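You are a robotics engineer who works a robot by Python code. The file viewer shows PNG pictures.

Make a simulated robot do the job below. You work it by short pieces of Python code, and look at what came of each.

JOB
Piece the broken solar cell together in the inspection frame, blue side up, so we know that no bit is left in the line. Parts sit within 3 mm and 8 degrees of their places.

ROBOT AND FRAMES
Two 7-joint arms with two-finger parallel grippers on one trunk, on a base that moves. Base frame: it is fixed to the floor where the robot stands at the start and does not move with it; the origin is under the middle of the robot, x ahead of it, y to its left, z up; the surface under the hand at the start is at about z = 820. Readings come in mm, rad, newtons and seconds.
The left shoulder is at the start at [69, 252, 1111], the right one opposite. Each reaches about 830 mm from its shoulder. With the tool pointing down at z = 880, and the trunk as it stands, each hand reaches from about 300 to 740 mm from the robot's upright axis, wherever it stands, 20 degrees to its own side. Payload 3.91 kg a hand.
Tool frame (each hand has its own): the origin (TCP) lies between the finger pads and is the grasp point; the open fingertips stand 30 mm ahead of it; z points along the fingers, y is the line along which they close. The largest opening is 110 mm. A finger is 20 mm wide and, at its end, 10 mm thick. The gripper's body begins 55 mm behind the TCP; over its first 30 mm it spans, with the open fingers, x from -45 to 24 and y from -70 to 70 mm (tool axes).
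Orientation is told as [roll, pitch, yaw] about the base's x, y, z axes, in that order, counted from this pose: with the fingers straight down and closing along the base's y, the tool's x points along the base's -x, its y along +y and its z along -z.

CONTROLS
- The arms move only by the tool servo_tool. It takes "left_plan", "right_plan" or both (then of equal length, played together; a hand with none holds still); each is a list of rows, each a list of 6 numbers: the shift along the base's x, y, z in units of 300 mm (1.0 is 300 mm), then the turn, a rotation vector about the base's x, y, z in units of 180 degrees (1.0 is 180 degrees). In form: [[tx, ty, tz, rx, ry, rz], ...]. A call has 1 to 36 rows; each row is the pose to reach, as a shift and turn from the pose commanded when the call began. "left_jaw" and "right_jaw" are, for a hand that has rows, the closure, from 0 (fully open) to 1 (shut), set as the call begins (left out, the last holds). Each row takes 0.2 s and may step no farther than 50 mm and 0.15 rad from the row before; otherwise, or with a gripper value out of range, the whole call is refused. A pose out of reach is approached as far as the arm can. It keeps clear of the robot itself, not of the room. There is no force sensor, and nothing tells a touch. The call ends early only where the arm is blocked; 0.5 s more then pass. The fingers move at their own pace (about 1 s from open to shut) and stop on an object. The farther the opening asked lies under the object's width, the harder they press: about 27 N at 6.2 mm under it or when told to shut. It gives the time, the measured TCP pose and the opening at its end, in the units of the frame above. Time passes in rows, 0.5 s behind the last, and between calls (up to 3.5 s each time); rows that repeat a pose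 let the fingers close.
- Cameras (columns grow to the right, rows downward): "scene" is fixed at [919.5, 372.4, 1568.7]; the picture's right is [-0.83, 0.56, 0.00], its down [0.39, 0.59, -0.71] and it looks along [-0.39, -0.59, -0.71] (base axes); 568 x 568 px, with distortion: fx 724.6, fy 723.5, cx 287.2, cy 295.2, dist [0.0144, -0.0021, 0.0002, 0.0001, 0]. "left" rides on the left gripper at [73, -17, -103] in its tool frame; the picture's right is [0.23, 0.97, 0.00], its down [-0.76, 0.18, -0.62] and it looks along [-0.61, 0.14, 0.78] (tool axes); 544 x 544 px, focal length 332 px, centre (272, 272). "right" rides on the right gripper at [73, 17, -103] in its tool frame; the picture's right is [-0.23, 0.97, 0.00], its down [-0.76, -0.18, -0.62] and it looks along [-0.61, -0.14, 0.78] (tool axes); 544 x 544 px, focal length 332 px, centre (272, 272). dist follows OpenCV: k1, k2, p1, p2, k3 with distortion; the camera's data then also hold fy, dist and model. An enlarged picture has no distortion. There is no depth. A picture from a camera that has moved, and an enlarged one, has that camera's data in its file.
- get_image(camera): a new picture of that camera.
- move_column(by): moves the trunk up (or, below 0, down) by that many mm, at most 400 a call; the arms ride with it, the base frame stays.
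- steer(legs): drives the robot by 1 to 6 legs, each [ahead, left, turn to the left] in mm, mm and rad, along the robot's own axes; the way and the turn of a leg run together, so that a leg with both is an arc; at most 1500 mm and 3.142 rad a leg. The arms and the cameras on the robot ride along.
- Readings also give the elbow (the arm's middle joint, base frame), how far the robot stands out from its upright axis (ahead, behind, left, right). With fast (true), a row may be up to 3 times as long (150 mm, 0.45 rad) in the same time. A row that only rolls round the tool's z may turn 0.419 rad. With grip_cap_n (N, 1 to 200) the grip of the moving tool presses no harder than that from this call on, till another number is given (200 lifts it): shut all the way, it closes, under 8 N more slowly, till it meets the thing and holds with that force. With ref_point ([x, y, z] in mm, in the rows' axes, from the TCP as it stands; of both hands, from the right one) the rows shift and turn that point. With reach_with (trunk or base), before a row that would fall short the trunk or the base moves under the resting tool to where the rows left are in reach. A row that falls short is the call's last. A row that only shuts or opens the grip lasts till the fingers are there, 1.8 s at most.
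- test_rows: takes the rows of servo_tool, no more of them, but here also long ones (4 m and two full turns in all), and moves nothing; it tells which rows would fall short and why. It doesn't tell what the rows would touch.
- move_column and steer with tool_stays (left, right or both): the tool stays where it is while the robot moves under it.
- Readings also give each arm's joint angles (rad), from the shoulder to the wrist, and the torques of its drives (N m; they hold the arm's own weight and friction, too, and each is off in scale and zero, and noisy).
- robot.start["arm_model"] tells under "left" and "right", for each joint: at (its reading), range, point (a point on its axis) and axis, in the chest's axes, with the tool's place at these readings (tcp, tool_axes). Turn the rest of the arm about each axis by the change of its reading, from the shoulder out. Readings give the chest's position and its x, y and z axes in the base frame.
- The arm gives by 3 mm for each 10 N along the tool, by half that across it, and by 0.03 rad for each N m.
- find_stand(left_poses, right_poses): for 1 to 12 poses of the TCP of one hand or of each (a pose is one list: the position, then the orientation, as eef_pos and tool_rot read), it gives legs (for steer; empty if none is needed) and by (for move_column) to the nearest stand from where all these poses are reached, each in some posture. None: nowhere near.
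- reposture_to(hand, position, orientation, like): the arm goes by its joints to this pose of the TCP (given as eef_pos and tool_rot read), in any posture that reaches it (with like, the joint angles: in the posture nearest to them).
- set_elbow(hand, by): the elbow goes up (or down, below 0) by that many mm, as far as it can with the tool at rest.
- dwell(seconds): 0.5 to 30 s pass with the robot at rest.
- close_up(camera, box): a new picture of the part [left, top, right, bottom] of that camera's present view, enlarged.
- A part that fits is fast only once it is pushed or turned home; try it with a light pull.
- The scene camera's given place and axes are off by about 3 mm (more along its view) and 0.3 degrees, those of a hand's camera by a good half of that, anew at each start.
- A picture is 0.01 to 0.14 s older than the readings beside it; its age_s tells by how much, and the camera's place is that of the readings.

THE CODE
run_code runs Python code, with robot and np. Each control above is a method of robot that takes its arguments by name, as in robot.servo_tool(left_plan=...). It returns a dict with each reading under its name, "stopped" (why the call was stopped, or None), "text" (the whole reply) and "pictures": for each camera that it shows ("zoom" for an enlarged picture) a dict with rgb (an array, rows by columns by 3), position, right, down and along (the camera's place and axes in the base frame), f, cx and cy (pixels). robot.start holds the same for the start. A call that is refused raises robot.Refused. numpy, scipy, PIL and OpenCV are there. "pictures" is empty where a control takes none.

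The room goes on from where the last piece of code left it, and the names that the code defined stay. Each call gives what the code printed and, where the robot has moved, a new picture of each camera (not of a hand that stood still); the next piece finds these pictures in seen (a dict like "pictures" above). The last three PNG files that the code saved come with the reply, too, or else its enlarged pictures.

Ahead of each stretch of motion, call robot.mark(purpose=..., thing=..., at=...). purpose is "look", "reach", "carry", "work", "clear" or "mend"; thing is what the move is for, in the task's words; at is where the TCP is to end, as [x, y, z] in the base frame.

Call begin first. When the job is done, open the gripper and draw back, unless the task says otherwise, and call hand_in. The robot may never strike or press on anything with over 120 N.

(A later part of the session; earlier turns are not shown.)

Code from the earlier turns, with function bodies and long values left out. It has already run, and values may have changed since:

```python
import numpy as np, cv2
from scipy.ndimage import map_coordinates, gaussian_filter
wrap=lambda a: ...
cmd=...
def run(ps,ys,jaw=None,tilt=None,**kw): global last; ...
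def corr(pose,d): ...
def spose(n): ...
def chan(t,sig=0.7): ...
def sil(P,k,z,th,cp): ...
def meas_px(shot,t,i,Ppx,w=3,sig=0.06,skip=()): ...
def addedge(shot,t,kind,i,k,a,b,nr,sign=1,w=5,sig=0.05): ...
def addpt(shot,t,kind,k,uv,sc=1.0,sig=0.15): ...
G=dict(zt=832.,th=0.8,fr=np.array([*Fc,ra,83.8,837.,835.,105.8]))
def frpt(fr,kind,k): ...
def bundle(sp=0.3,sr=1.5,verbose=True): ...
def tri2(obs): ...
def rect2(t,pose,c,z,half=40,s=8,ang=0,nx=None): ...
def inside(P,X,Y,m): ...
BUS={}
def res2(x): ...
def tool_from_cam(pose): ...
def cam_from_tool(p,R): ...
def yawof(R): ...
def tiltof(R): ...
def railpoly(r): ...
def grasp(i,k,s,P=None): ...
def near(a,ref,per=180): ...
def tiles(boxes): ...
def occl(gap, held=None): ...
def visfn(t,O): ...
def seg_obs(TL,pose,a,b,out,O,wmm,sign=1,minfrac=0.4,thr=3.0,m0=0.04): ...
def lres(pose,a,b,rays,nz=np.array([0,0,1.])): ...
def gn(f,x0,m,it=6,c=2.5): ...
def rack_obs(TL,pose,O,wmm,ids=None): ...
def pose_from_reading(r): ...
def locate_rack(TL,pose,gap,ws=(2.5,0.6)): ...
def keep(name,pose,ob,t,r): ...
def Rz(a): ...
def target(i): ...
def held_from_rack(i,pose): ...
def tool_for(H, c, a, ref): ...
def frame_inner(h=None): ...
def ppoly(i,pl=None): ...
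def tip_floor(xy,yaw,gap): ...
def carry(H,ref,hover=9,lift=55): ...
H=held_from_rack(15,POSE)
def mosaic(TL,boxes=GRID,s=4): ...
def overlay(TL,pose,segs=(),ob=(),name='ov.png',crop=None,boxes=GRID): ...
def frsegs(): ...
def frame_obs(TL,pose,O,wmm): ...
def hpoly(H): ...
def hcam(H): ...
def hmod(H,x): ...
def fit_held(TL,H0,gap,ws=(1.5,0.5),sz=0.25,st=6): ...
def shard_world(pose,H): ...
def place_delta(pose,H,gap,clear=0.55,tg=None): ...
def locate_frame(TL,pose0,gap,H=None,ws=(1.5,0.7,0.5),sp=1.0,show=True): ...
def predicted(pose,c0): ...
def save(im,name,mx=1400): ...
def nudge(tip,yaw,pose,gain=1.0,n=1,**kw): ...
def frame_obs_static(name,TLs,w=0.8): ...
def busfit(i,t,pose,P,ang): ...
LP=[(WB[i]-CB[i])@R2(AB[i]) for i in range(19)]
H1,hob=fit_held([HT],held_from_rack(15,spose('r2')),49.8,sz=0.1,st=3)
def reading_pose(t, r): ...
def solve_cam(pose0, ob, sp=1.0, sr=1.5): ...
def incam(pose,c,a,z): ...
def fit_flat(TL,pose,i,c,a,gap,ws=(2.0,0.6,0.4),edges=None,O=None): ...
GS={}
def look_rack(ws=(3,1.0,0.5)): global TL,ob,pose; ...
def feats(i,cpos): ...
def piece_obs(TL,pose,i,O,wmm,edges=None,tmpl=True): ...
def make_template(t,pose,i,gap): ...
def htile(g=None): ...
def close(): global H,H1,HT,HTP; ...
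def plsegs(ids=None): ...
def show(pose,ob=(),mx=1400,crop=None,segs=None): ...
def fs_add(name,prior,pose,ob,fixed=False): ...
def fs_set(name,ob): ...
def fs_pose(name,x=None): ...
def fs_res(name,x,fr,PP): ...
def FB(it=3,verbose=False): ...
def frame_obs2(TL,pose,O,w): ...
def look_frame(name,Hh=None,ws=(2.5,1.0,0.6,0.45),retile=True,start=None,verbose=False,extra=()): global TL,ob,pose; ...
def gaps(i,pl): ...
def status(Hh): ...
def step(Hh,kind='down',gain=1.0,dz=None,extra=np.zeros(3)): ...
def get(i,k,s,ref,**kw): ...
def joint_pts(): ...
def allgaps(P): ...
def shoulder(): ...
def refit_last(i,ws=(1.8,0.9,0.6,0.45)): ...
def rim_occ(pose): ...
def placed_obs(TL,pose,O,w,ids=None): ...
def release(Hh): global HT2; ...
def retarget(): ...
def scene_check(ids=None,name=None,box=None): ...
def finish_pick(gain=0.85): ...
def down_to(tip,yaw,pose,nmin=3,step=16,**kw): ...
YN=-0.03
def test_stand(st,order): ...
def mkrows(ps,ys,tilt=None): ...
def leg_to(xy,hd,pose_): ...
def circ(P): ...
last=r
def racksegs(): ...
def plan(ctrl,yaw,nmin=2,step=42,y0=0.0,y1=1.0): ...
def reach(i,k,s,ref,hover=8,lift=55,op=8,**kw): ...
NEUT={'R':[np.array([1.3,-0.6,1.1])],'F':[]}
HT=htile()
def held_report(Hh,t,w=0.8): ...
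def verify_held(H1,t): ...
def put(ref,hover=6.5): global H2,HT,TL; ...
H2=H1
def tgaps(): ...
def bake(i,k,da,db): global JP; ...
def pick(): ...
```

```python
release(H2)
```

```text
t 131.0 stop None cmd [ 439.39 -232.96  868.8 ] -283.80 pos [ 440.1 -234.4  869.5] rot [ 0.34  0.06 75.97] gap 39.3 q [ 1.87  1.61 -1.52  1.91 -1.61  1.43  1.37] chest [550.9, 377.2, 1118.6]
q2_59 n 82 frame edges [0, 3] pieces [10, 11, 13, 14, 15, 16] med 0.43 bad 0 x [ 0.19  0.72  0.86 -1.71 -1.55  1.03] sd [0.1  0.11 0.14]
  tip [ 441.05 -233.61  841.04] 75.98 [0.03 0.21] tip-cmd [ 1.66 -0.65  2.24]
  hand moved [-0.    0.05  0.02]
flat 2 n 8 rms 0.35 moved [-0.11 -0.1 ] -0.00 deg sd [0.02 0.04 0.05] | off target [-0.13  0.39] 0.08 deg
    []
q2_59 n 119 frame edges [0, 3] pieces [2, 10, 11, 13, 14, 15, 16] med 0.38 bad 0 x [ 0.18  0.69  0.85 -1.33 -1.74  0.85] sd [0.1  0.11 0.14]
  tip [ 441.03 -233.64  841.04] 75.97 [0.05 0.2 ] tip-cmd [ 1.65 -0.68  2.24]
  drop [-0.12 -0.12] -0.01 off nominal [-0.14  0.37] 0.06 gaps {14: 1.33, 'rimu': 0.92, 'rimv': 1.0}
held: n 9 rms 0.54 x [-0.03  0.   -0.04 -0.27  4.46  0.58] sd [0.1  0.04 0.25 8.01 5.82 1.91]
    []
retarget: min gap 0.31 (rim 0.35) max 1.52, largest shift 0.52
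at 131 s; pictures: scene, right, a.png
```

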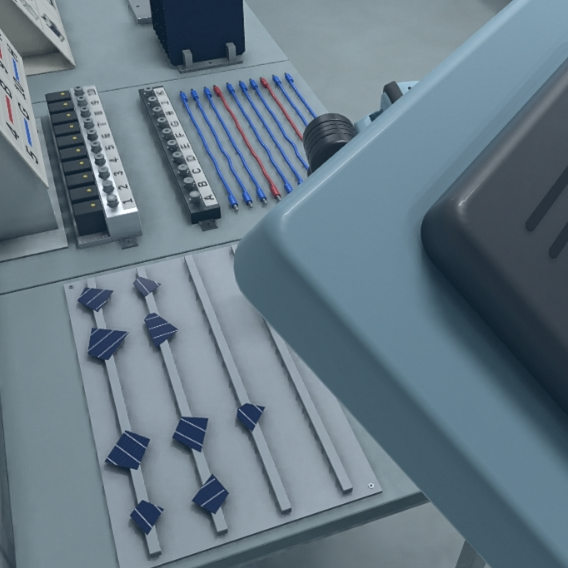

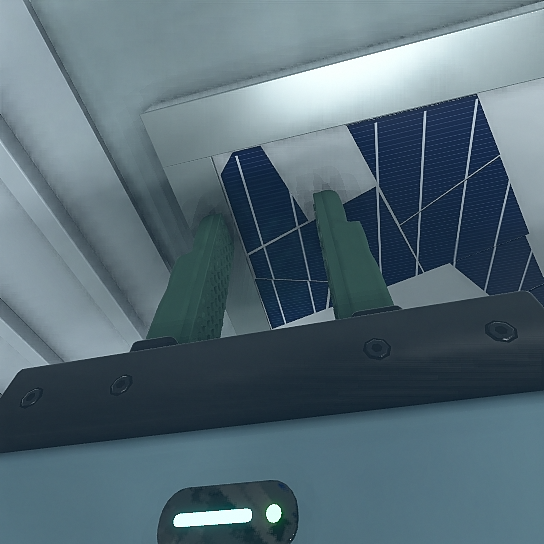

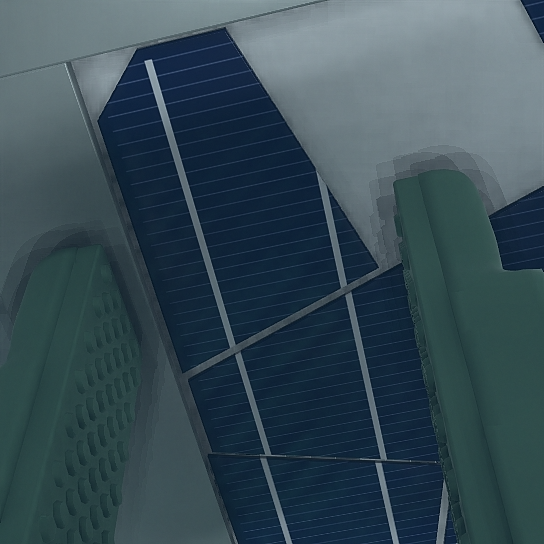

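```python
def down_to(tip,yaw,pose,nmin=3,step=16,**kw):
    p,R=tool_from_cam(pose); d=np.array(tip)-p; dy=wrap(yaw-yawof(R)); key='F' if np.linalg.norm(p[:2]-G['fr'][:2])<125 else 'R'
    off=p+[0,0,30]-cmd['p']; NEUT[key].append(off); b=0.8*(np.mean(NEUT[key],0)-off); dy-=0.8*(YN-wrap(yawof(R)-cmd['yaw']))
    print('delta',d,'dyaw %.2f'%dy,'expected drift',b); d=d-b
    fz=np.array([0.3,0.65,0.88,1]); fx=np.array([0.7,1,1,1])
    return run([cmd['p']+d*[a,a,b] for a,b in zip(fx,fz)],list(cmd['yaw']+dy*fx),**kw)
NEUT['F']=[np.array([1.55,-0.6,2.0])]*5; YN=-0.1
get(9,0,-4,-264)
```

```text
shard 9 w 37.8 q -4.3 rail 4.7 psi -264.4 neighbour 13.3
t 134.3 stop None cmd [756.7  -27.85 872.3 ] -264.27 pos [757.9 -28.2 873. ] rot [ 0.34 -0.11 95.17] gap 45.2 q [ 1.99  0.67 -1.59  1.9  -1.66  1.53  1.96] chest [552.2, 376.9, 1115.8]
rack fit n 20 pieces [3, 4, 8, 9, 12] rms 0.80 x [-0.81  0.5  -0.48 -0.67 -0.53  0.97] sd [0.02 0.03 0.05 0.87 0.7  0.33] []
tip [758.51 -27.45 843.69] 95.30 [0.02 0.33] tip-cmd [1.82 0.39 1.4 ] | to grasp [ 1.13  0.56 11.43] dyaw 0.33
delta [ -0.52  -1.18 -11.43] dyaw 0.07 expected drift [-0.33 -0.75 -0.21]
t 135.4 stop None cmd [756.51 -28.27 861.08] -264.20 pos [757.8 -28.  861. ] rot [ 0.17 -0.06 95.68] gap 45.2 q [ 1.97  0.68 -1.6   1.89 -1.68  1.51  1.95] chest [552.2, 376.9, 1115.8]
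rack fit n 22 pieces [3, 4, 8, 9, 12] rms 0.76 x [-1.17 -0.56  0.16 -0.9  -0.06  0.31] sd [0.02 0.03 0.04 0.81 0.62 0.33] []
tip [757.87 -28.23 832.08] 95.77 [-0.01  0.25] tip-cmd [1.36 0.04 1.01] | to grasp [ 0.41 -0.08 -0.18] dyaw -0.13
rail clearance 4.9
template [('e', 0, [0.06, 0.04]), ('e', 1, [0.06, -0.07]), ('e', 2, [0.06, 0.12]), ('e', 3, [-0.17, 0.1]), ('b', 1, [0.08, 0.12]), ('b', 0, [0.04, 0.01]), ('b', 3, [0.06, 0.08]), ('b', 2, [0.05, 0.04])]
t 136.4 stop None cmd [756.51 -28.27 861.08] -264.20 pos [757.8 -27.9 861. ] rot [ 0.17 -0.06 95.68] gap 37.0 q [ 1.97  0.68 -1.6   1.89 -1.68  1.51  1.95] chest [552.2, 376.9, 1115.8]
held: n 8 rms 0.04 x [-0.02  0.03  0.   -1.27 -0.76  1.68] sd [0.08 0.05 0.14 4.44 3.48 2.41]
    []
width 37.8 held t [-3.62  2.34 -3.27]
at 136 s; pictures: scene, right, a.png
```

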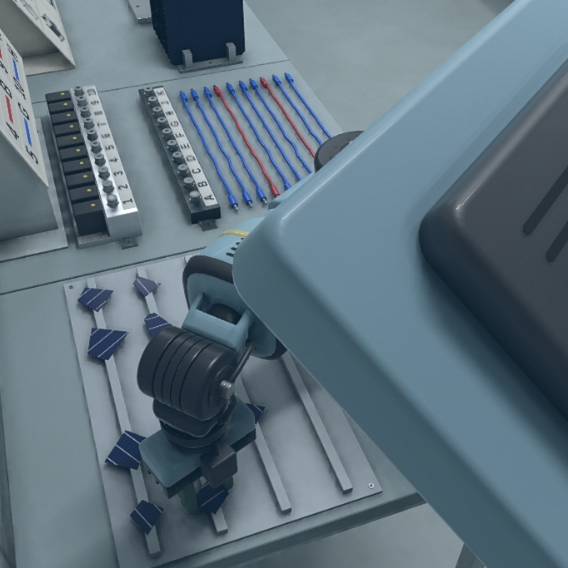

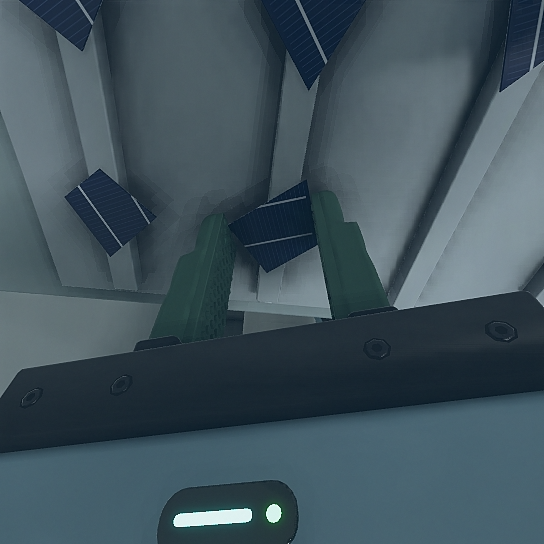

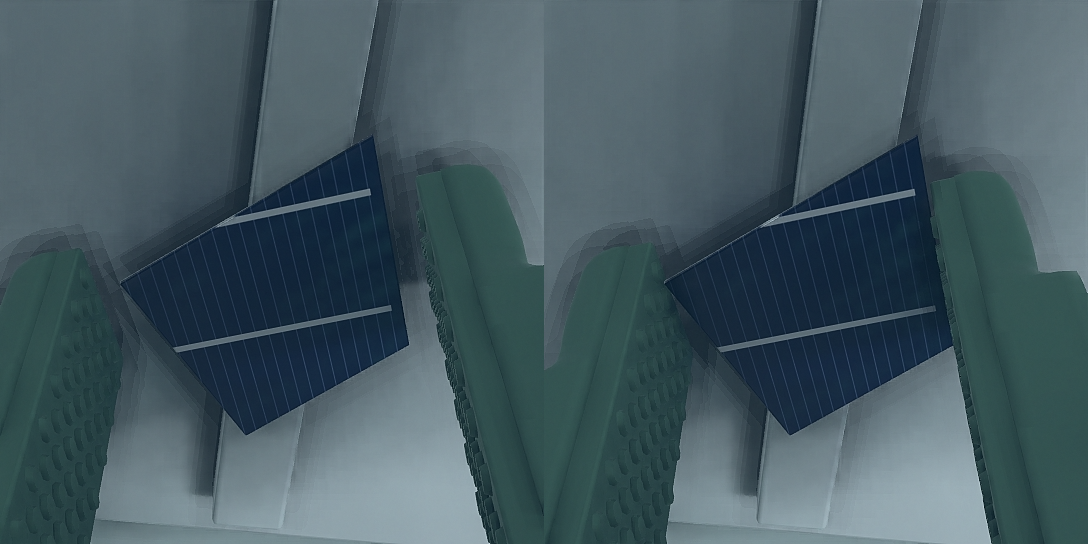

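```python
put(-194)
```

```text
t 139.9 stop None cmd [ 414.65 -241.5   874.05] -193.95 pos [ 415.4 -241.2  874.4] rot [  0.34  -0.06 165.81] gap 37.3 q [ 1.89  1.67 -1.51  1.89 -1.6   1.44 -0.27] chest [552.1, 376.2, 1114.4]
in hand: bus [0.07 0.06 0.07 0.06] edges [(1, 0.17), (3, 0.13)]
held: n 7 rms 0.78 x [ 0.02 -0.44  0.04 -5.23  0.14 -3.97] sd [0.09 0.09 0.14 6.79 4.3  4.3 ]
    [('e', 3, [0.04, 0.16])]
p9_62 n 87 frame edges [0, 2, 3] pieces [2, 10, 11, 14, 15, 16, 17, 18] med 0.50 bad 0 x [-0.73 -0.51  0.36  0.43  0.03  0.48] sd [0.1  0.11 0.14]
  tip [ 415.41 -242.42  845.62] 165.80 [-0.26  0.25] tip-cmd [ 0.76 -0.92  1.57]
check before lowering
shard err [-0.66  0.13] 0.08 deg tilt [ 0.43 -0.2 ] tip above support 6.07 shard top above floor 11.68
  gaps if dropped now {15: 0.27, 10: 0.95, 14: 0.82, 2: 1.39, 'rimv': 1.17}
at 140 s; pictures: scene, right, a.png
```

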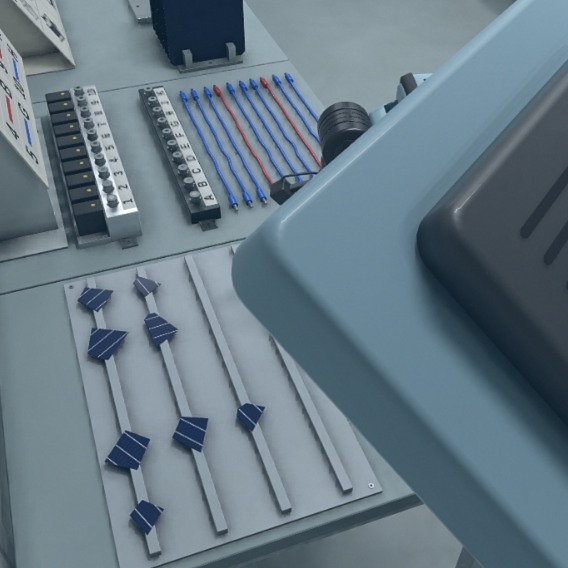

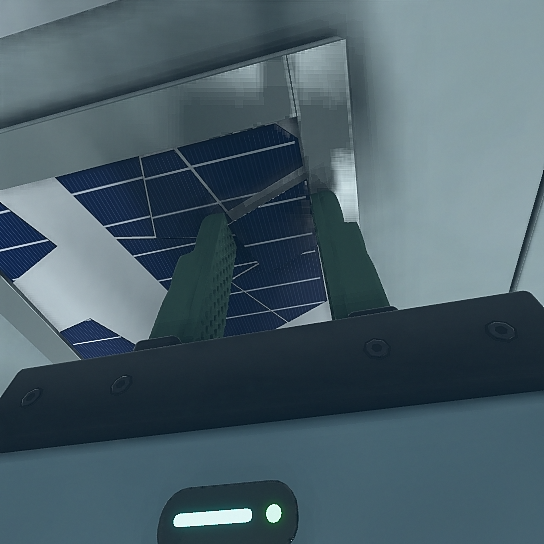

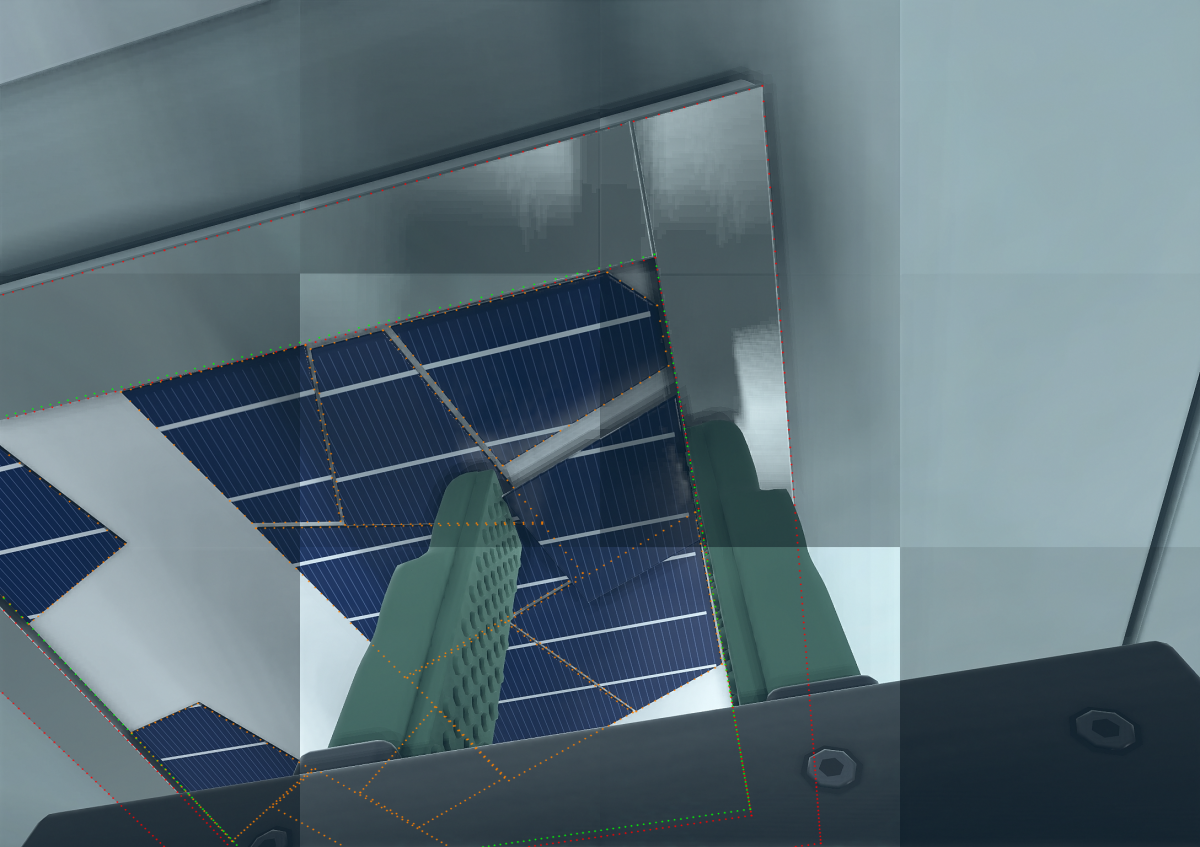

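```python
def fine_phase(t,lp,i,gap):
    im,X,Y=rect2(t,lp,np.zeros(2),0,half=36,s=10); m=inside(LP[i],X,Y,2.5)
    for y in BUS[i]['ys']: m&=np.abs(Y-y)>1.6
    q=(np.stack([X,Y,0*X],-1)-lp[0])@lp[1]; q=q[...,:2]/q[...,2:]
    for P in occl(gap): m&=~inside(P,q[...,0],q[...,1],-0.004)
    g=im.astype(float).mean(2); g=g-gaussian_filter(g,8); g=np.clip(g,-6,10); o=[]
    for mm in (m,m&(Y>0),m&(Y<0),m&(X>0),m&(X<0)):
        z=(g[mm]*np.exp(2j*np.pi*X[mm]/1.949)).mean(); o.append(z)
    return np.array(o)
def fine_shift(Hh,t):
    a=fine_phase(HTP,hcam(H),H['i'],GS['w']+8); b=fine_phase(t,hcam(Hh),H['i'],last['right_finger_gap'])
    return np.angle(b/a)/(2*np.pi)*1.949,np.abs(a)[0],np.abs(b)[0]
print('H1',fine_shift(H1,HT)); print('H2',fine_shift(H2,HT)); print(H1['R'],H1['t'],H2['t'])
held_report(H1,HT); held_report(H2,HT)
save(np.hstack([HTP['rgb'],HT['rgb']]),'a.png')
```

```text
H1 (array([-0.01, -0.01, -0.01,  0.  , -0.02]), np.float64(1.094112445787874), np.float64(1.1735999482652855))
H2 (array([0.41, 0.44, 0.39, 0.43, 0.4 ]), np.float64(1.094112445787874), np.float64(1.183509968117571))
[[-0.  1.  0.]
 [ 1.  0.  0.]
 [ 0.  0. -1.]] [-3.62  2.34 -3.27] [-3.6   1.9  -3.22]
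[('e', 0, [0.57, 0.58]), ('e', 1, [0.06, 0.17]), ('e', 3, [-0.13, -0.05]), ('b', 1, [-0.07, -0.06]), ('b', 0, [-0.06, -0.06]), ('b', 3, [-0.07, -0.07]), ('b', 2, [-0.06, -0.06])]
[('e', 0, [0.06, 0.07]), ('e', 1, [-0.14, 0.0]), ('e', 3, [0.05, 0.17]), ('b', 1, [-0.03, -0.02]), ('b', 0, [-0.02, -0.01]), ('b', 3, [-0.03, -0.01]), ('b', 2, [-0.03, -0.01])]
at 140 s; pictures: a.png
```

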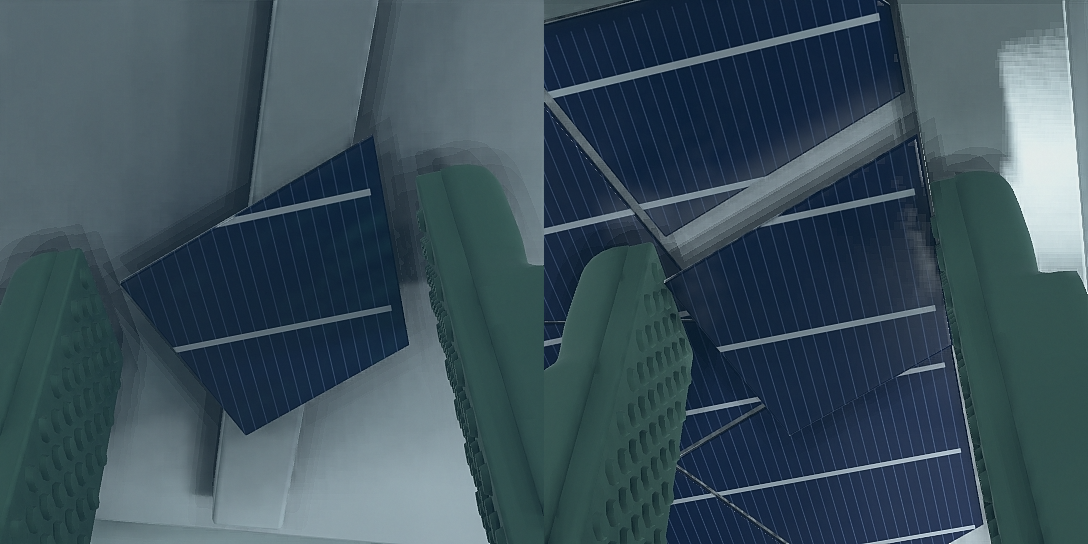

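```python
def verify_held(H1,t):
    hb=piece_obs([t],hcam(H1),H1['i'],occl(last['right_finger_gap']),0.6,edges=[]); e=np.array([lres(hcam(H1),o[1],o[2],o[3]) for o in hb])
    fs_,a,b=fine_shift(H1,t); print('in hand: bus',e.round(2).tolist(),'fine',fs_,'amp %.2f %.2f'%(a,b))
    if len(e)>=2 and np.median(np.abs(e))<0.12 and np.abs(fs_).max()<0.15 and b>0.4*a:
        return dict(H1,t=H1['t']+H1['R']@[fs_[0],-np.median(e),0]),True
    return fit_held([t],H1,last['right_finger_gap'],ws=(2.0,0.8,0.4),sz=0.15,st=8)[0],False
H2,same=verify_held(H1,HT); verify_held(H2,HT)
if same: step(H2)
```

```text
in hand: bus [[-0.07, -0.06], [-0.06, -0.06], [-0.07, -0.07], [-0.06, -0.06]] fine [-0.01 -0.01 -0.01  0.   -0.02] amp 1.09 1.17
in hand: bus [[-0.01, 0.0], [0.0, 0.01], [-0.0, -0.01], [0.0, 0.0]] fine [ 0.   -0.    0.    0.01 -0.01] amp 1.09 1.18
shard err [-0.72 -0.29] -0.15 deg tilt [ 0.14 -0.21] tip above support 6.07 shard top above floor 11.73
delta [ 0.71  0.3  -5.02] dyaw 0.03 expected drift [0.53 0.21 0.29]
t 140.9 stop None cmd [ 414.84 -241.41  868.74] -193.92 pos [ 415.9 -242.1  868.9] rot [  0.34  -0.17 165.81] gap 37.3 q [ 1.88  1.67 -1.52  1.89 -1.61  1.42 -0.27] chest [552.1, 376.2, 1114.4]
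p9_63 n 86 frame edges [0, 2, 3] pieces [2, 10, 11, 14, 15, 16, 17, 18] med 0.49 bad 0 x [ 0.21 -0.2   0.54  0.62 -0.69 -0.83] sd [0.1  0.11 0.14]
  tip [ 416.59 -242.08  840.64] 165.77 [-0.25  0.22] tip-cmd [ 1.75 -0.67  1.91]
  commanded [ 0.18  0.09 -5.31] 0.03 moved [ 1.18  0.34 -4.97] -0.03 dq [ -9.  -3.  -7.  -2.  -5. -14.   4.] tau [5.96, 3.57, 8.91, -0.15]
shard err [0.46 0.05] -0.18 deg tilt [ 0.12 -0.18] tip above support 1.11 shard top above floor 6.76
  gaps if dropped now {15: 1.32, 10: 1.05, 14: 0.99, 2: 0.31, 'rimv': 1.29}
at 141 s; pictures: scene, right, a.png
```

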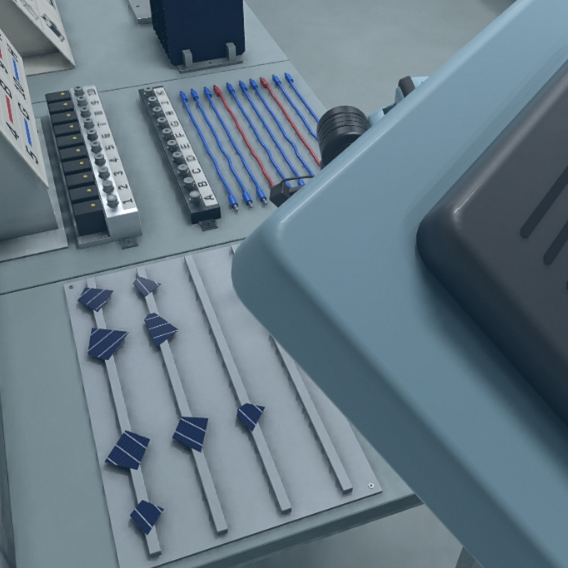

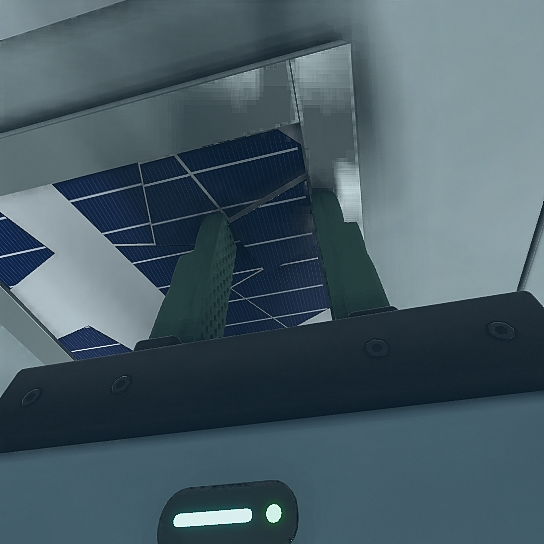

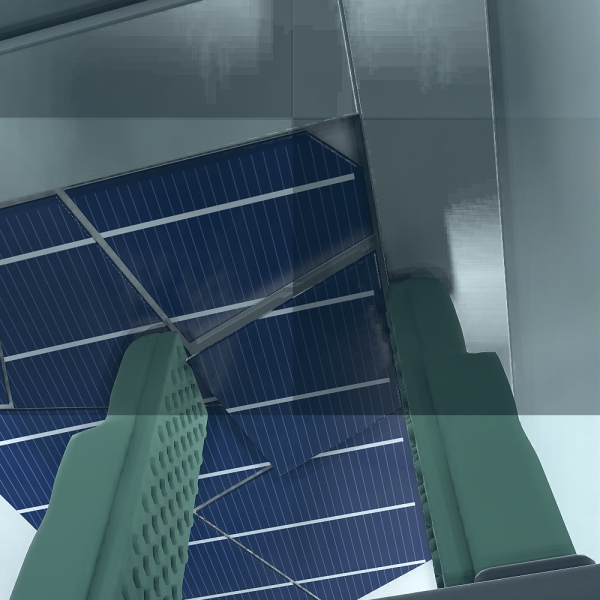

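```python
step(H2,'nudge',gain=0.8,dz=0)
```

```text
shard err [0.46 0.05] -0.18 deg tilt [ 0.12 -0.18] tip above support 1.11 shard top above floor 6.76
delta [-0.37 -0.03  0.  ] dyaw 0.14
t 141.5 stop None cmd [ 414.46 -241.44  868.74] -193.78 pos [ 415.2 -240.6  870. ] rot [  0.34  -0.06 165.81] gap 37.3 q [ 1.88  1.67 -1.52  1.9  -1.61  1.42 -0.27] chest [552.1, 376.2, 1114.4]
p9_64 n 89 frame edges [0, 2, 3] pieces [2, 10, 11, 14, 15, 16, 17, 18] med 0.50 bad 0 x [-0.16 -0.36 -0.14  1.1  -0.55 -0.06] sd [0.1  0.11 0.14]
  tip [ 415.77 -241.53  840.74] 165.76 [-0.28  0.22] tip-cmd [ 1.31 -0.09  2.  ]
  commanded [-0.37 -0.03  0.  ] 0.14 moved [-0.82  0.55  0.1 ] -0.01 dq [ 0.  3.  0.  3.  0. -2.  0.] tau [6.09, 4.29, 9.2, 0.09]
shard err [-0.36  0.6 ] -0.18 deg tilt [ 0.14 -0.18] tip above support 1.20 shard top above floor 6.86
  gaps if dropped now {15: 0.59, 10: 0.42, 14: 0.38, 2: 1.07, 'rimv': 1.61}
at 142 s; pictures: scene, a.png
```

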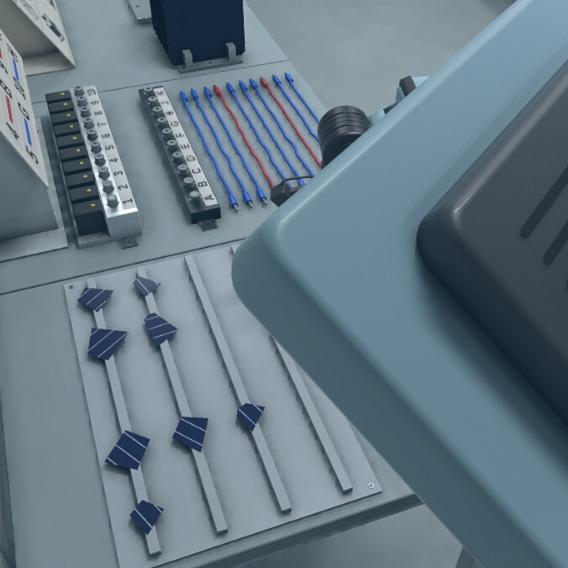

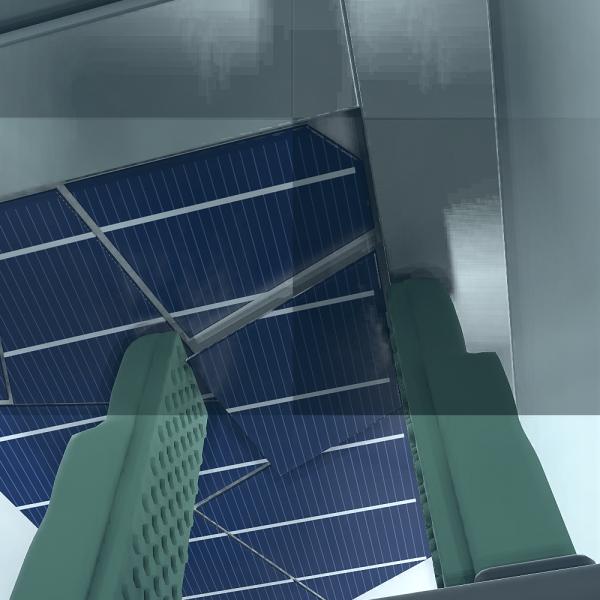

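```python
release(H2)
```

```text
t 142.1 stop None cmd [ 414.46 -241.44  868.74] -193.78 pos [ 415.2 -240.6  870. ] rot [  0.4   -0.11 166.22] gap 44.5 q [ 1.88  1.67 -1.52  1.9  -1.61  1.42 -0.27] chest [552.1, 376.2, 1114.4]
q9_65 n 92 frame edges [0, 2, 3] pieces [2, 10, 11, 14, 15, 16, 17, 18] med 0.52 bad 0 x [-0.04 -0.76 -0.15  1.22 -0.58  0.44] sd [0.1  0.11 0.13]
  tip [ 415.79 -241.39  840.7 ] 166.28 [-0.28  0.22] tip-cmd [1.33 0.05 1.97]
  hand moved [ 0.02  0.14 -0.04]
flat 9 n 8 rms 0.55 moved [0.09 0.01] 0.36 deg sd [0.02 0.04 0.06] | off target [-0.38  1.13] 0.13 deg
    []
q9_65 n 143 frame edges [0, 2, 3] pieces [2, 9, 10, 11, 14, 15, 16, 17, 18] med 0.42 bad 0 x [-0.04 -0.77 -0.15  1.33 -0.73  0.37] sd [0.1  0.11 0.13]
  tip [ 415.79 -241.4   840.7 ] 166.27 [-0.27  0.21] tip-cmd [1.32 0.03 1.96]
  drop [0.08 0.  ] 0.38 off nominal [-0.39  1.11] 0.15 gaps {15: 0.71, 10: 0.53, 14: 0.38, 2: 0.91, 'rimv': 1.71}
held: n 8 rms 0.47 x [-0.04 -0.02  0.07 -5.04 -2.41 -0.89] sd [0.2  0.04 0.35 6.79 6.33 3.19]
    []
retarget: min gap 0.31 (rim 0.35) max 1.78, largest shift 0.52
at 142 s; pictures: scene, right, a.png
```

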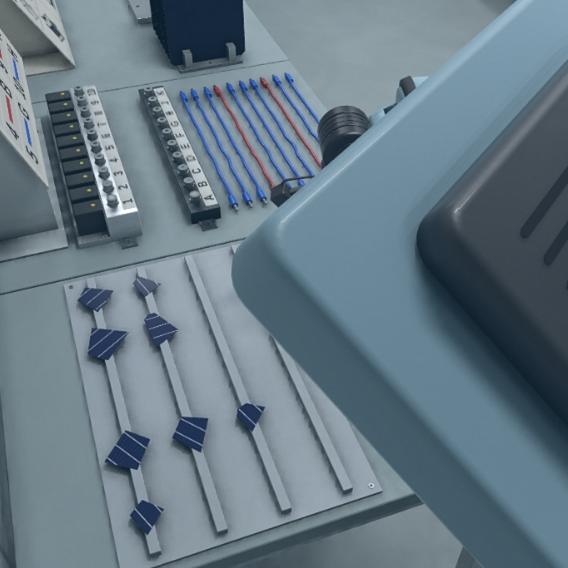

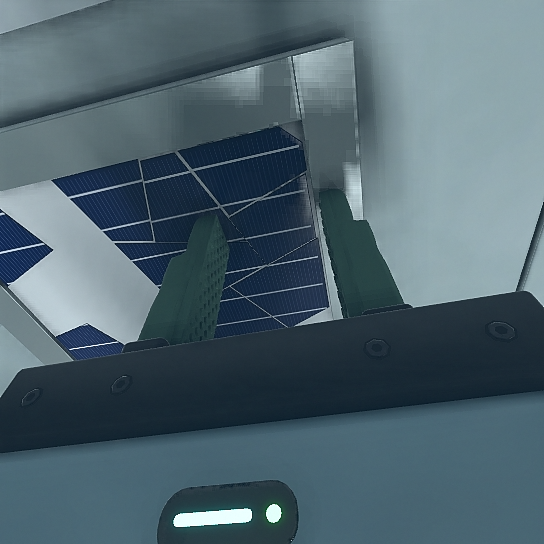

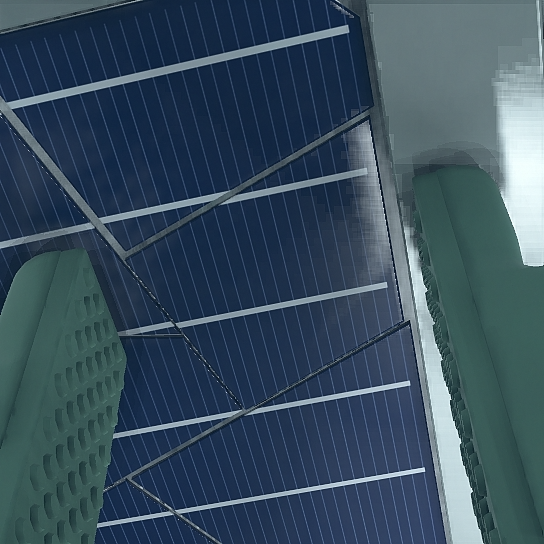

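```python
get(12,2,0,-262)
```

```text
shard 12 w 35.3 q -3.8 rail 3.1 psi -261.8 neighbour 22.6
t 144.9 stop None cmd [656.23 -93.99 872.25] -261.72 pos [657.9 -95.1 872.4] rot [ 0.06  0.17 98.03] gap 43.1 q [ 1.89  1.03 -1.47  2.06 -1.69  1.56  1.71] chest [552.2, 376.2, 1114.2]
rack fit n 15 pieces [4, 8, 12] rms 0.77 x [-0.55  0.19  0.54 -0.51 -1.74  0.15] sd [0.03 0.05 0.09 1.04 0.74 0.4 ] []
tip [658.   -94.6  843.79] 98.11 [-0.13 -0.02] tip-cmd [ 1.76 -0.6   1.54] | to grasp [-0.23  0.35 11.52] dyaw 0.07
delta [ -0.37   0.15 -11.52] dyaw 0.01 expected drift [-0.25  0.1  -0.29]
t 146.1 stop None cmd [656.12 -93.94 861.02] -261.70 pos [656.7 -95.3 861.6] rot [ 0.11  0.   98.2 ] gap 43.1 q [ 1.87  1.03 -1.48  2.05 -1.72  1.54  1.71] chest [552.1, 376.2, 1114.2]
rack fit n 18 pieces [4, 8, 12] rms 0.77 x [-0.67  0.27  0.07 -1.06 -3.27 -0.6 ] sd [0.03 0.05 0.08 0.96 0.7  0.43] []
tip [657.41 -94.43 832.21] 98.17 [-0.09 -0.04] tip-cmd [ 1.29 -0.48  1.19] | to grasp [ 0.05 -0.22 -0.06] dyaw 0.01
rail clearance 2.9
template [('e', 0, [-0.07, -0.04]), ('e', 1, [0.1, -0.04]), ('e', 2, [0.06, 0.07]), ('e', 3, [-0.1, -0.09]), ('e', 4, [-0.08, 0.09]), ('b', 1, [0.01, 0.01]), ('b', 0, [0.1, 0.11]), ('b', 3, [-0.02, -0.01]), ('b', 2, [0.14, 0.13])]
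t 147.1 stop None cmd [656.12 -93.94 861.02] -261.70 pos [656.8 -95.3 861.5] rot [ 0.11  0.   98.2 ] gap 35.2 q [ 1.87  1.03 -1.48  2.05 -1.72  1.54  1.71] chest [552.1, 376.2, 1114.2]
held: n 9 rms 0.12 x [ 0.03  0.17 -0.03 -2.18 -2.23 -1.76] sd [0.07 0.03 0.13 5.12 4.28 2.21]
    []
width 35.3 held t [ 0.08 -3.73 -3.19]
at 147 s; pictures: scene, right, a.png
```

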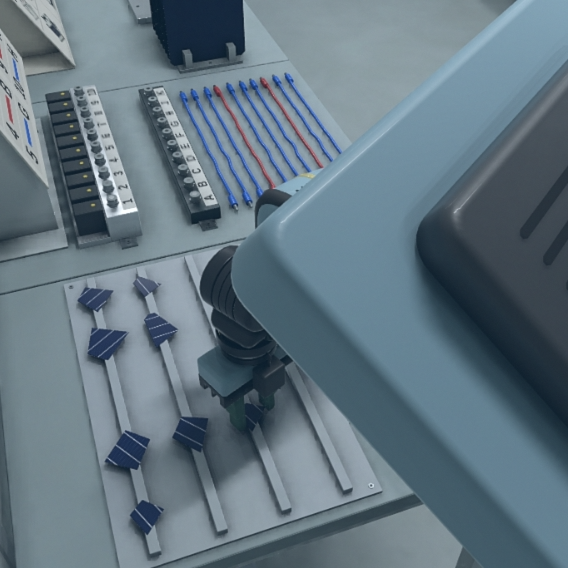

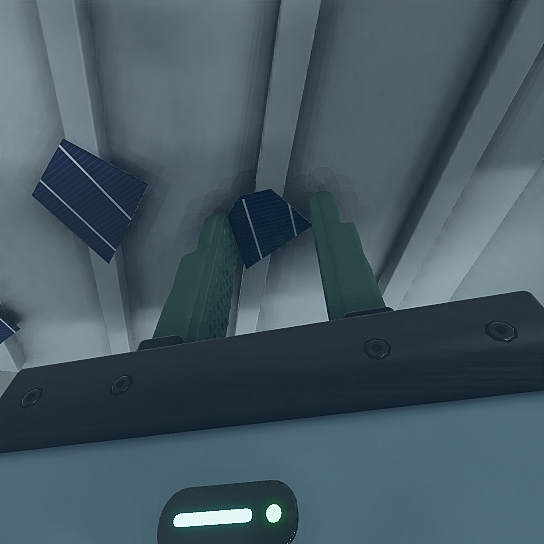

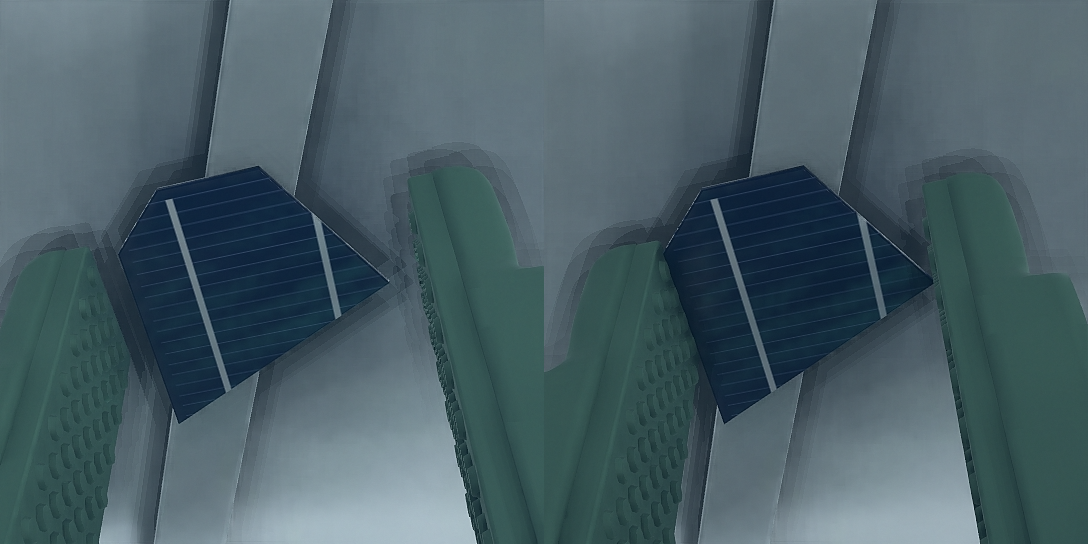

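```python
put(-104)
```

```text
t 152.9 stop None cmd [339.83 -88.25 874.11] -104.54 pos [339.  -89.4 875. ] rot [   0.23    0.11 -104.62] gap 35.2 q [ 1.91  2.15 -1.64  2.44 -1.67  1.36 -1.76] chest [550.9, 376.7, 1116.4]
in hand: bus [[0.0, -0.0], [-0.0, 0.01], [-0.01, -0.02], [0.0, -0.0]] fine [-0. -0. -0. -0.  0.] amp 1.35 1.50
p12_68 n 53 frame edges [1, 2] pieces [7, 10, 13, 14, 16, 17, 18] med 0.33 bad 0 x [ 0.51  0.48  0.05  0.64  0.25 -0.53] sd [0.11 0.11 0.14]
  tip [340.71 -89.22 845.83] -104.67 [ 0.07 -0.17] tip-cmd [ 0.88 -0.97  1.73]
shard err [-0.55 -0.32] -0.03 deg tilt [0.11 0.29] tip above support 6.30 shard top above floor 11.85
delta [ 0.55  0.32 -5.25] dyaw 0.01 expected drift [0.37 0.22 0.14]
t 153.9 stop None cmd [340.01 -88.15 868.72] -104.53 pos [340.8 -89.1 870.7] rot [   0.11    0.11 -104.68] gap 35.2 q [ 1.9   2.14 -1.66  2.44 -1.69  1.34 -1.75] chest [550.9, 376.7, 1116.4]
p12_69 n 46 frame edges [1, 2] pieces [7, 10, 13, 16, 17, 18] med 0.30 bad 0 x [ 0.03  0.01 -0.64 -0.29 -0.66 -0.62] sd [0.1  0.11 0.14]
  tip [340.83 -88.97 840.83] -104.72 [ 0.04 -0.18] tip-cmd [ 0.82 -0.82  2.11]
  commanded [ 0.18  0.1  -5.39] 0.01 moved [ 0.12  0.25 -5.  ] -0.05 dq [ -7.  -3. -16.  -2. -14. -16.   4.] tau [-1.39, 2.83, 6.88, 0.23]
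shard err [-0.42 -0.06] -0.08 deg tilt [0.14 0.32] tip above support 1.28 shard top above floor 6.83
  gaps if dropped now {17: 1.3, 7: 0.69, 'rimu': 0.54, 'rimv': 1.31}
at 154 s; pictures: scene, right, a.png
```

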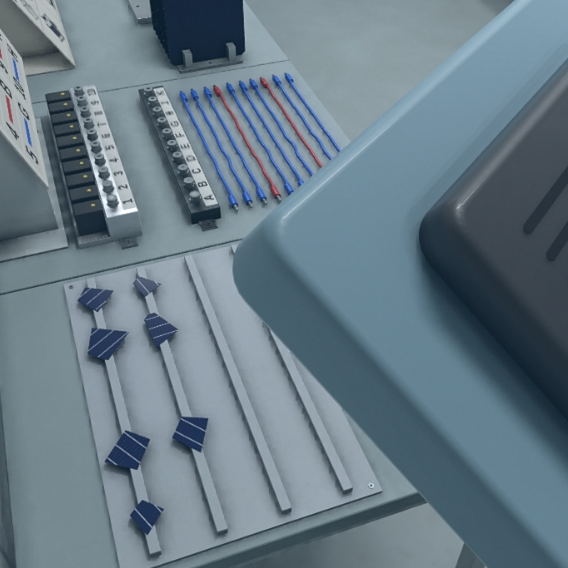

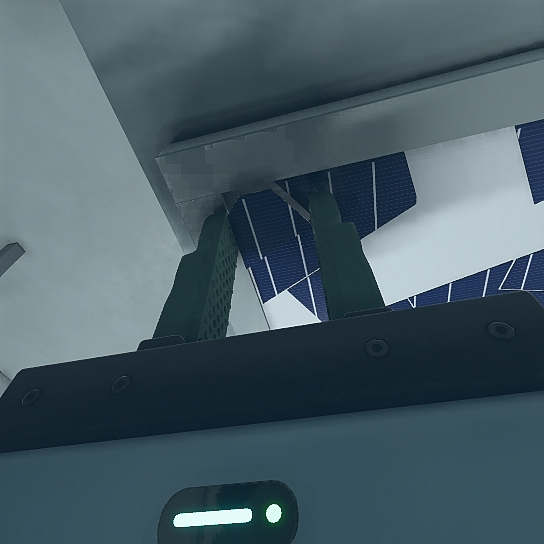

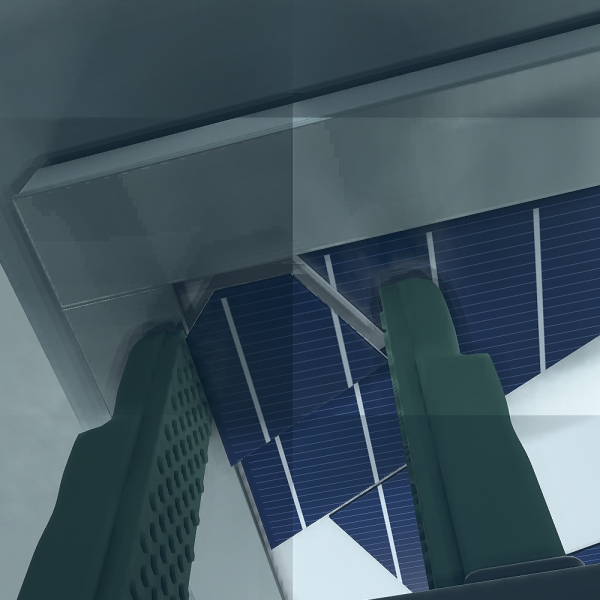

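```python
release(H2)
```

```text
t 154.5 stop None cmd [340.01 -88.15 868.72] -104.53 pos [340.8 -89.1 870.7] rot [   0.11    0.11 -104.68] gap 42.5 q [ 1.9   2.14 -1.66  2.44 -1.69  1.34 -1.75] chest [550.9, 376.7, 1116.4]
q12_70 n 47 frame edges [1, 2] pieces [7, 10, 13, 16, 17, 18] med 0.30 bad 0 x [ 0.03 -0.02 -0.66 -0.04 -0.58 -0.55] sd [0.1  0.1  0.14]
  tip [340.82 -88.99 840.81] -104.72 [ 0.05 -0.18] tip-cmd [ 0.81 -0.84  2.08]
  hand moved [-0.01 -0.02 -0.02]
flat 12 n 8 rms 0.44 moved [0.12 0.15] 0.04 deg sd [0.02 0.04 0.07] | off target [ 0.01 -0.45] -0.30 deg
    []
q12_70 n 82 frame edges [1, 2] pieces [7, 10, 12, 13, 16, 17, 18] med 0.28 bad 0 x [ 0.03 -0.01 -0.62  0.17 -0.35 -0.6 ] sd [0.1  0.1  0.13]
  tip [340.83 -88.98 840.84] -104.72 [ 0.07 -0.16] tip-cmd [ 0.82 -0.83  2.12]
  drop [0.12 0.13] 0.04 off nominal [ 0.01 -0.47] -0.30 gaps {17: 1.16, 7: 0.78, 'rimu': 0.63, 'rimv': 1.15}
held: n 9 rms 0.55 x [-0.    0.   -0.03 -1.79  3.25  0.29] sd [0.13 0.04 0.25 7.23 6.93 2.43]
    []
retarget: min gap 0.31 (rim 0.35) max 1.79, largest shift 0.44
at 155 s; pictures: scene, right, a.png
```

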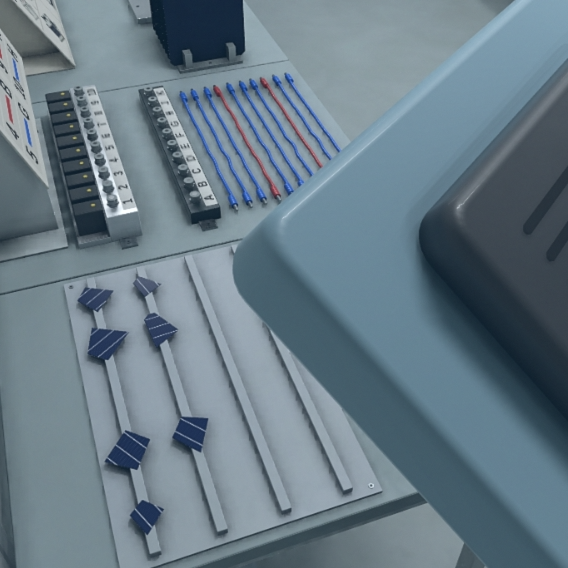

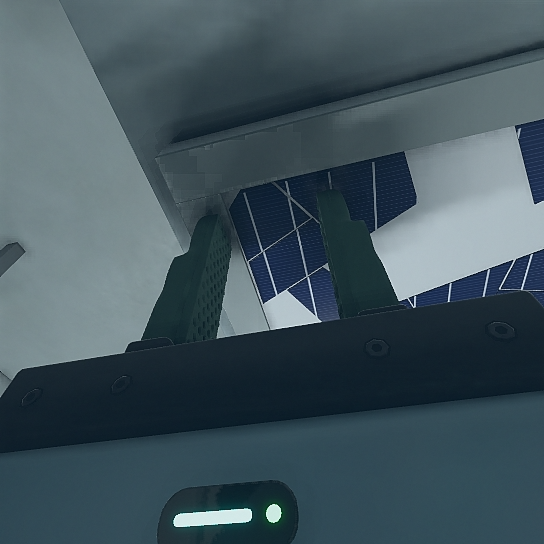

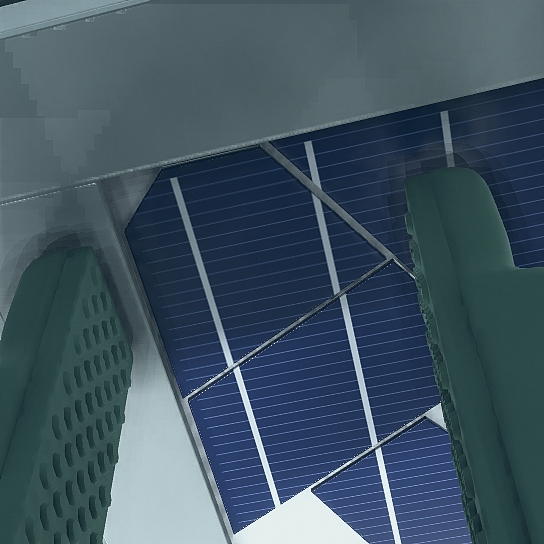

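```python
get(6,2,-9,-99)
```

```text
shard 6 w 37.9 q -4.7 rail 6.6 psi -99.4 neighbour 13.7
t 158.0 stop None cmd [ 684.2  -276.6   872.19] -99.26 pos [ 684.7 -278.1  873.4] rot [  0.06  -0.11 -99.69] gap 46.0 q [ 1.93  0.89 -1.45  1.32 -1.67  1.55 -1.72] chest [552.6, 376.5, 1114.7]
rack fit n 15 pieces [1, 6] rms 1.12 x [ 0.33  0.67  0.44 -0.07  0.06 -1.43] sd [0.04 0.06 0.1  1.1  1.08 0.73] [((1, 2), [-0.33, -0.33])]
tip [ 685.77 -277.52  844.81] -99.74 [-0.15 -0.13] tip-cmd [ 1.57 -0.93  2.63] | to grasp [ 0.45 -0.25 12.55] dyaw 0.39
delta [ -0.14   0.45 -12.55] dyaw 0.08 expected drift [-0.1   0.32 -1.03]
t 159.2 stop None cmd [ 684.16 -276.47  860.67] -99.18 pos [ 684.2 -276.7  860.6] rot [  0.17  -0.11 -99.24] gap 46.0 q [ 1.91  0.89 -1.45  1.32 -1.68  1.52 -1.73] chest [552.6, 376.5, 1114.7]
rack fit n 18 pieces [1, 6] rms 0.95 x [ 0.16  0.14  0.76  0.57  0.58 -1.48] sd [0.03 0.06 0.09 1.02 0.96 0.73] [((1, 2), [-0.28, -0.13])]
tip [ 685.71 -277.1   832.64] -99.25 [-0.13 -0.14] tip-cmd [ 1.54 -0.63  1.97] | to grasp [ 0.02 -0.08  0.38] dyaw -0.11
rail clearance 6.6
template [('e', 0, [0.0, 0.02]), ('e', 1, [-0.09, 0.04]), ('e', 2, [0.15, 0.01]), ('e', 3, [-0.03, -0.05]), ('e', 4, [-0.11, -0.04]), ('b', 1, [0.05, 0.08]), ('b', 0, [0.06, 0.03]), ('b', 3, [0.04, 0.09]), ('b', 2, [0.07, 0.02]), ('b', 5, [0.04, 0.09]), ('b', 4, [0.09, 0.03])]
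t 160.2 stop None cmd [ 684.16 -276.47  860.67] -99.18 pos [ 684.1 -276.6  860.5] rot [  0.17  -0.11 -99.24] gap 37.9 q [ 1.91  0.89 -1.45  1.32 -1.68  1.52 -1.73] chest [552.6, 376.5, 1114.7]
held: n 11 rms 0.09 x [-0.12 -0.02 -0.03  0.63 -1.62  0.12] sd [0.08 0.04 0.13 3.65 2.23 1.57]
    []
width 37.9 held t [-9.12  4.53 -2.72]
at 160 s; pictures: scene, right, a.png
```

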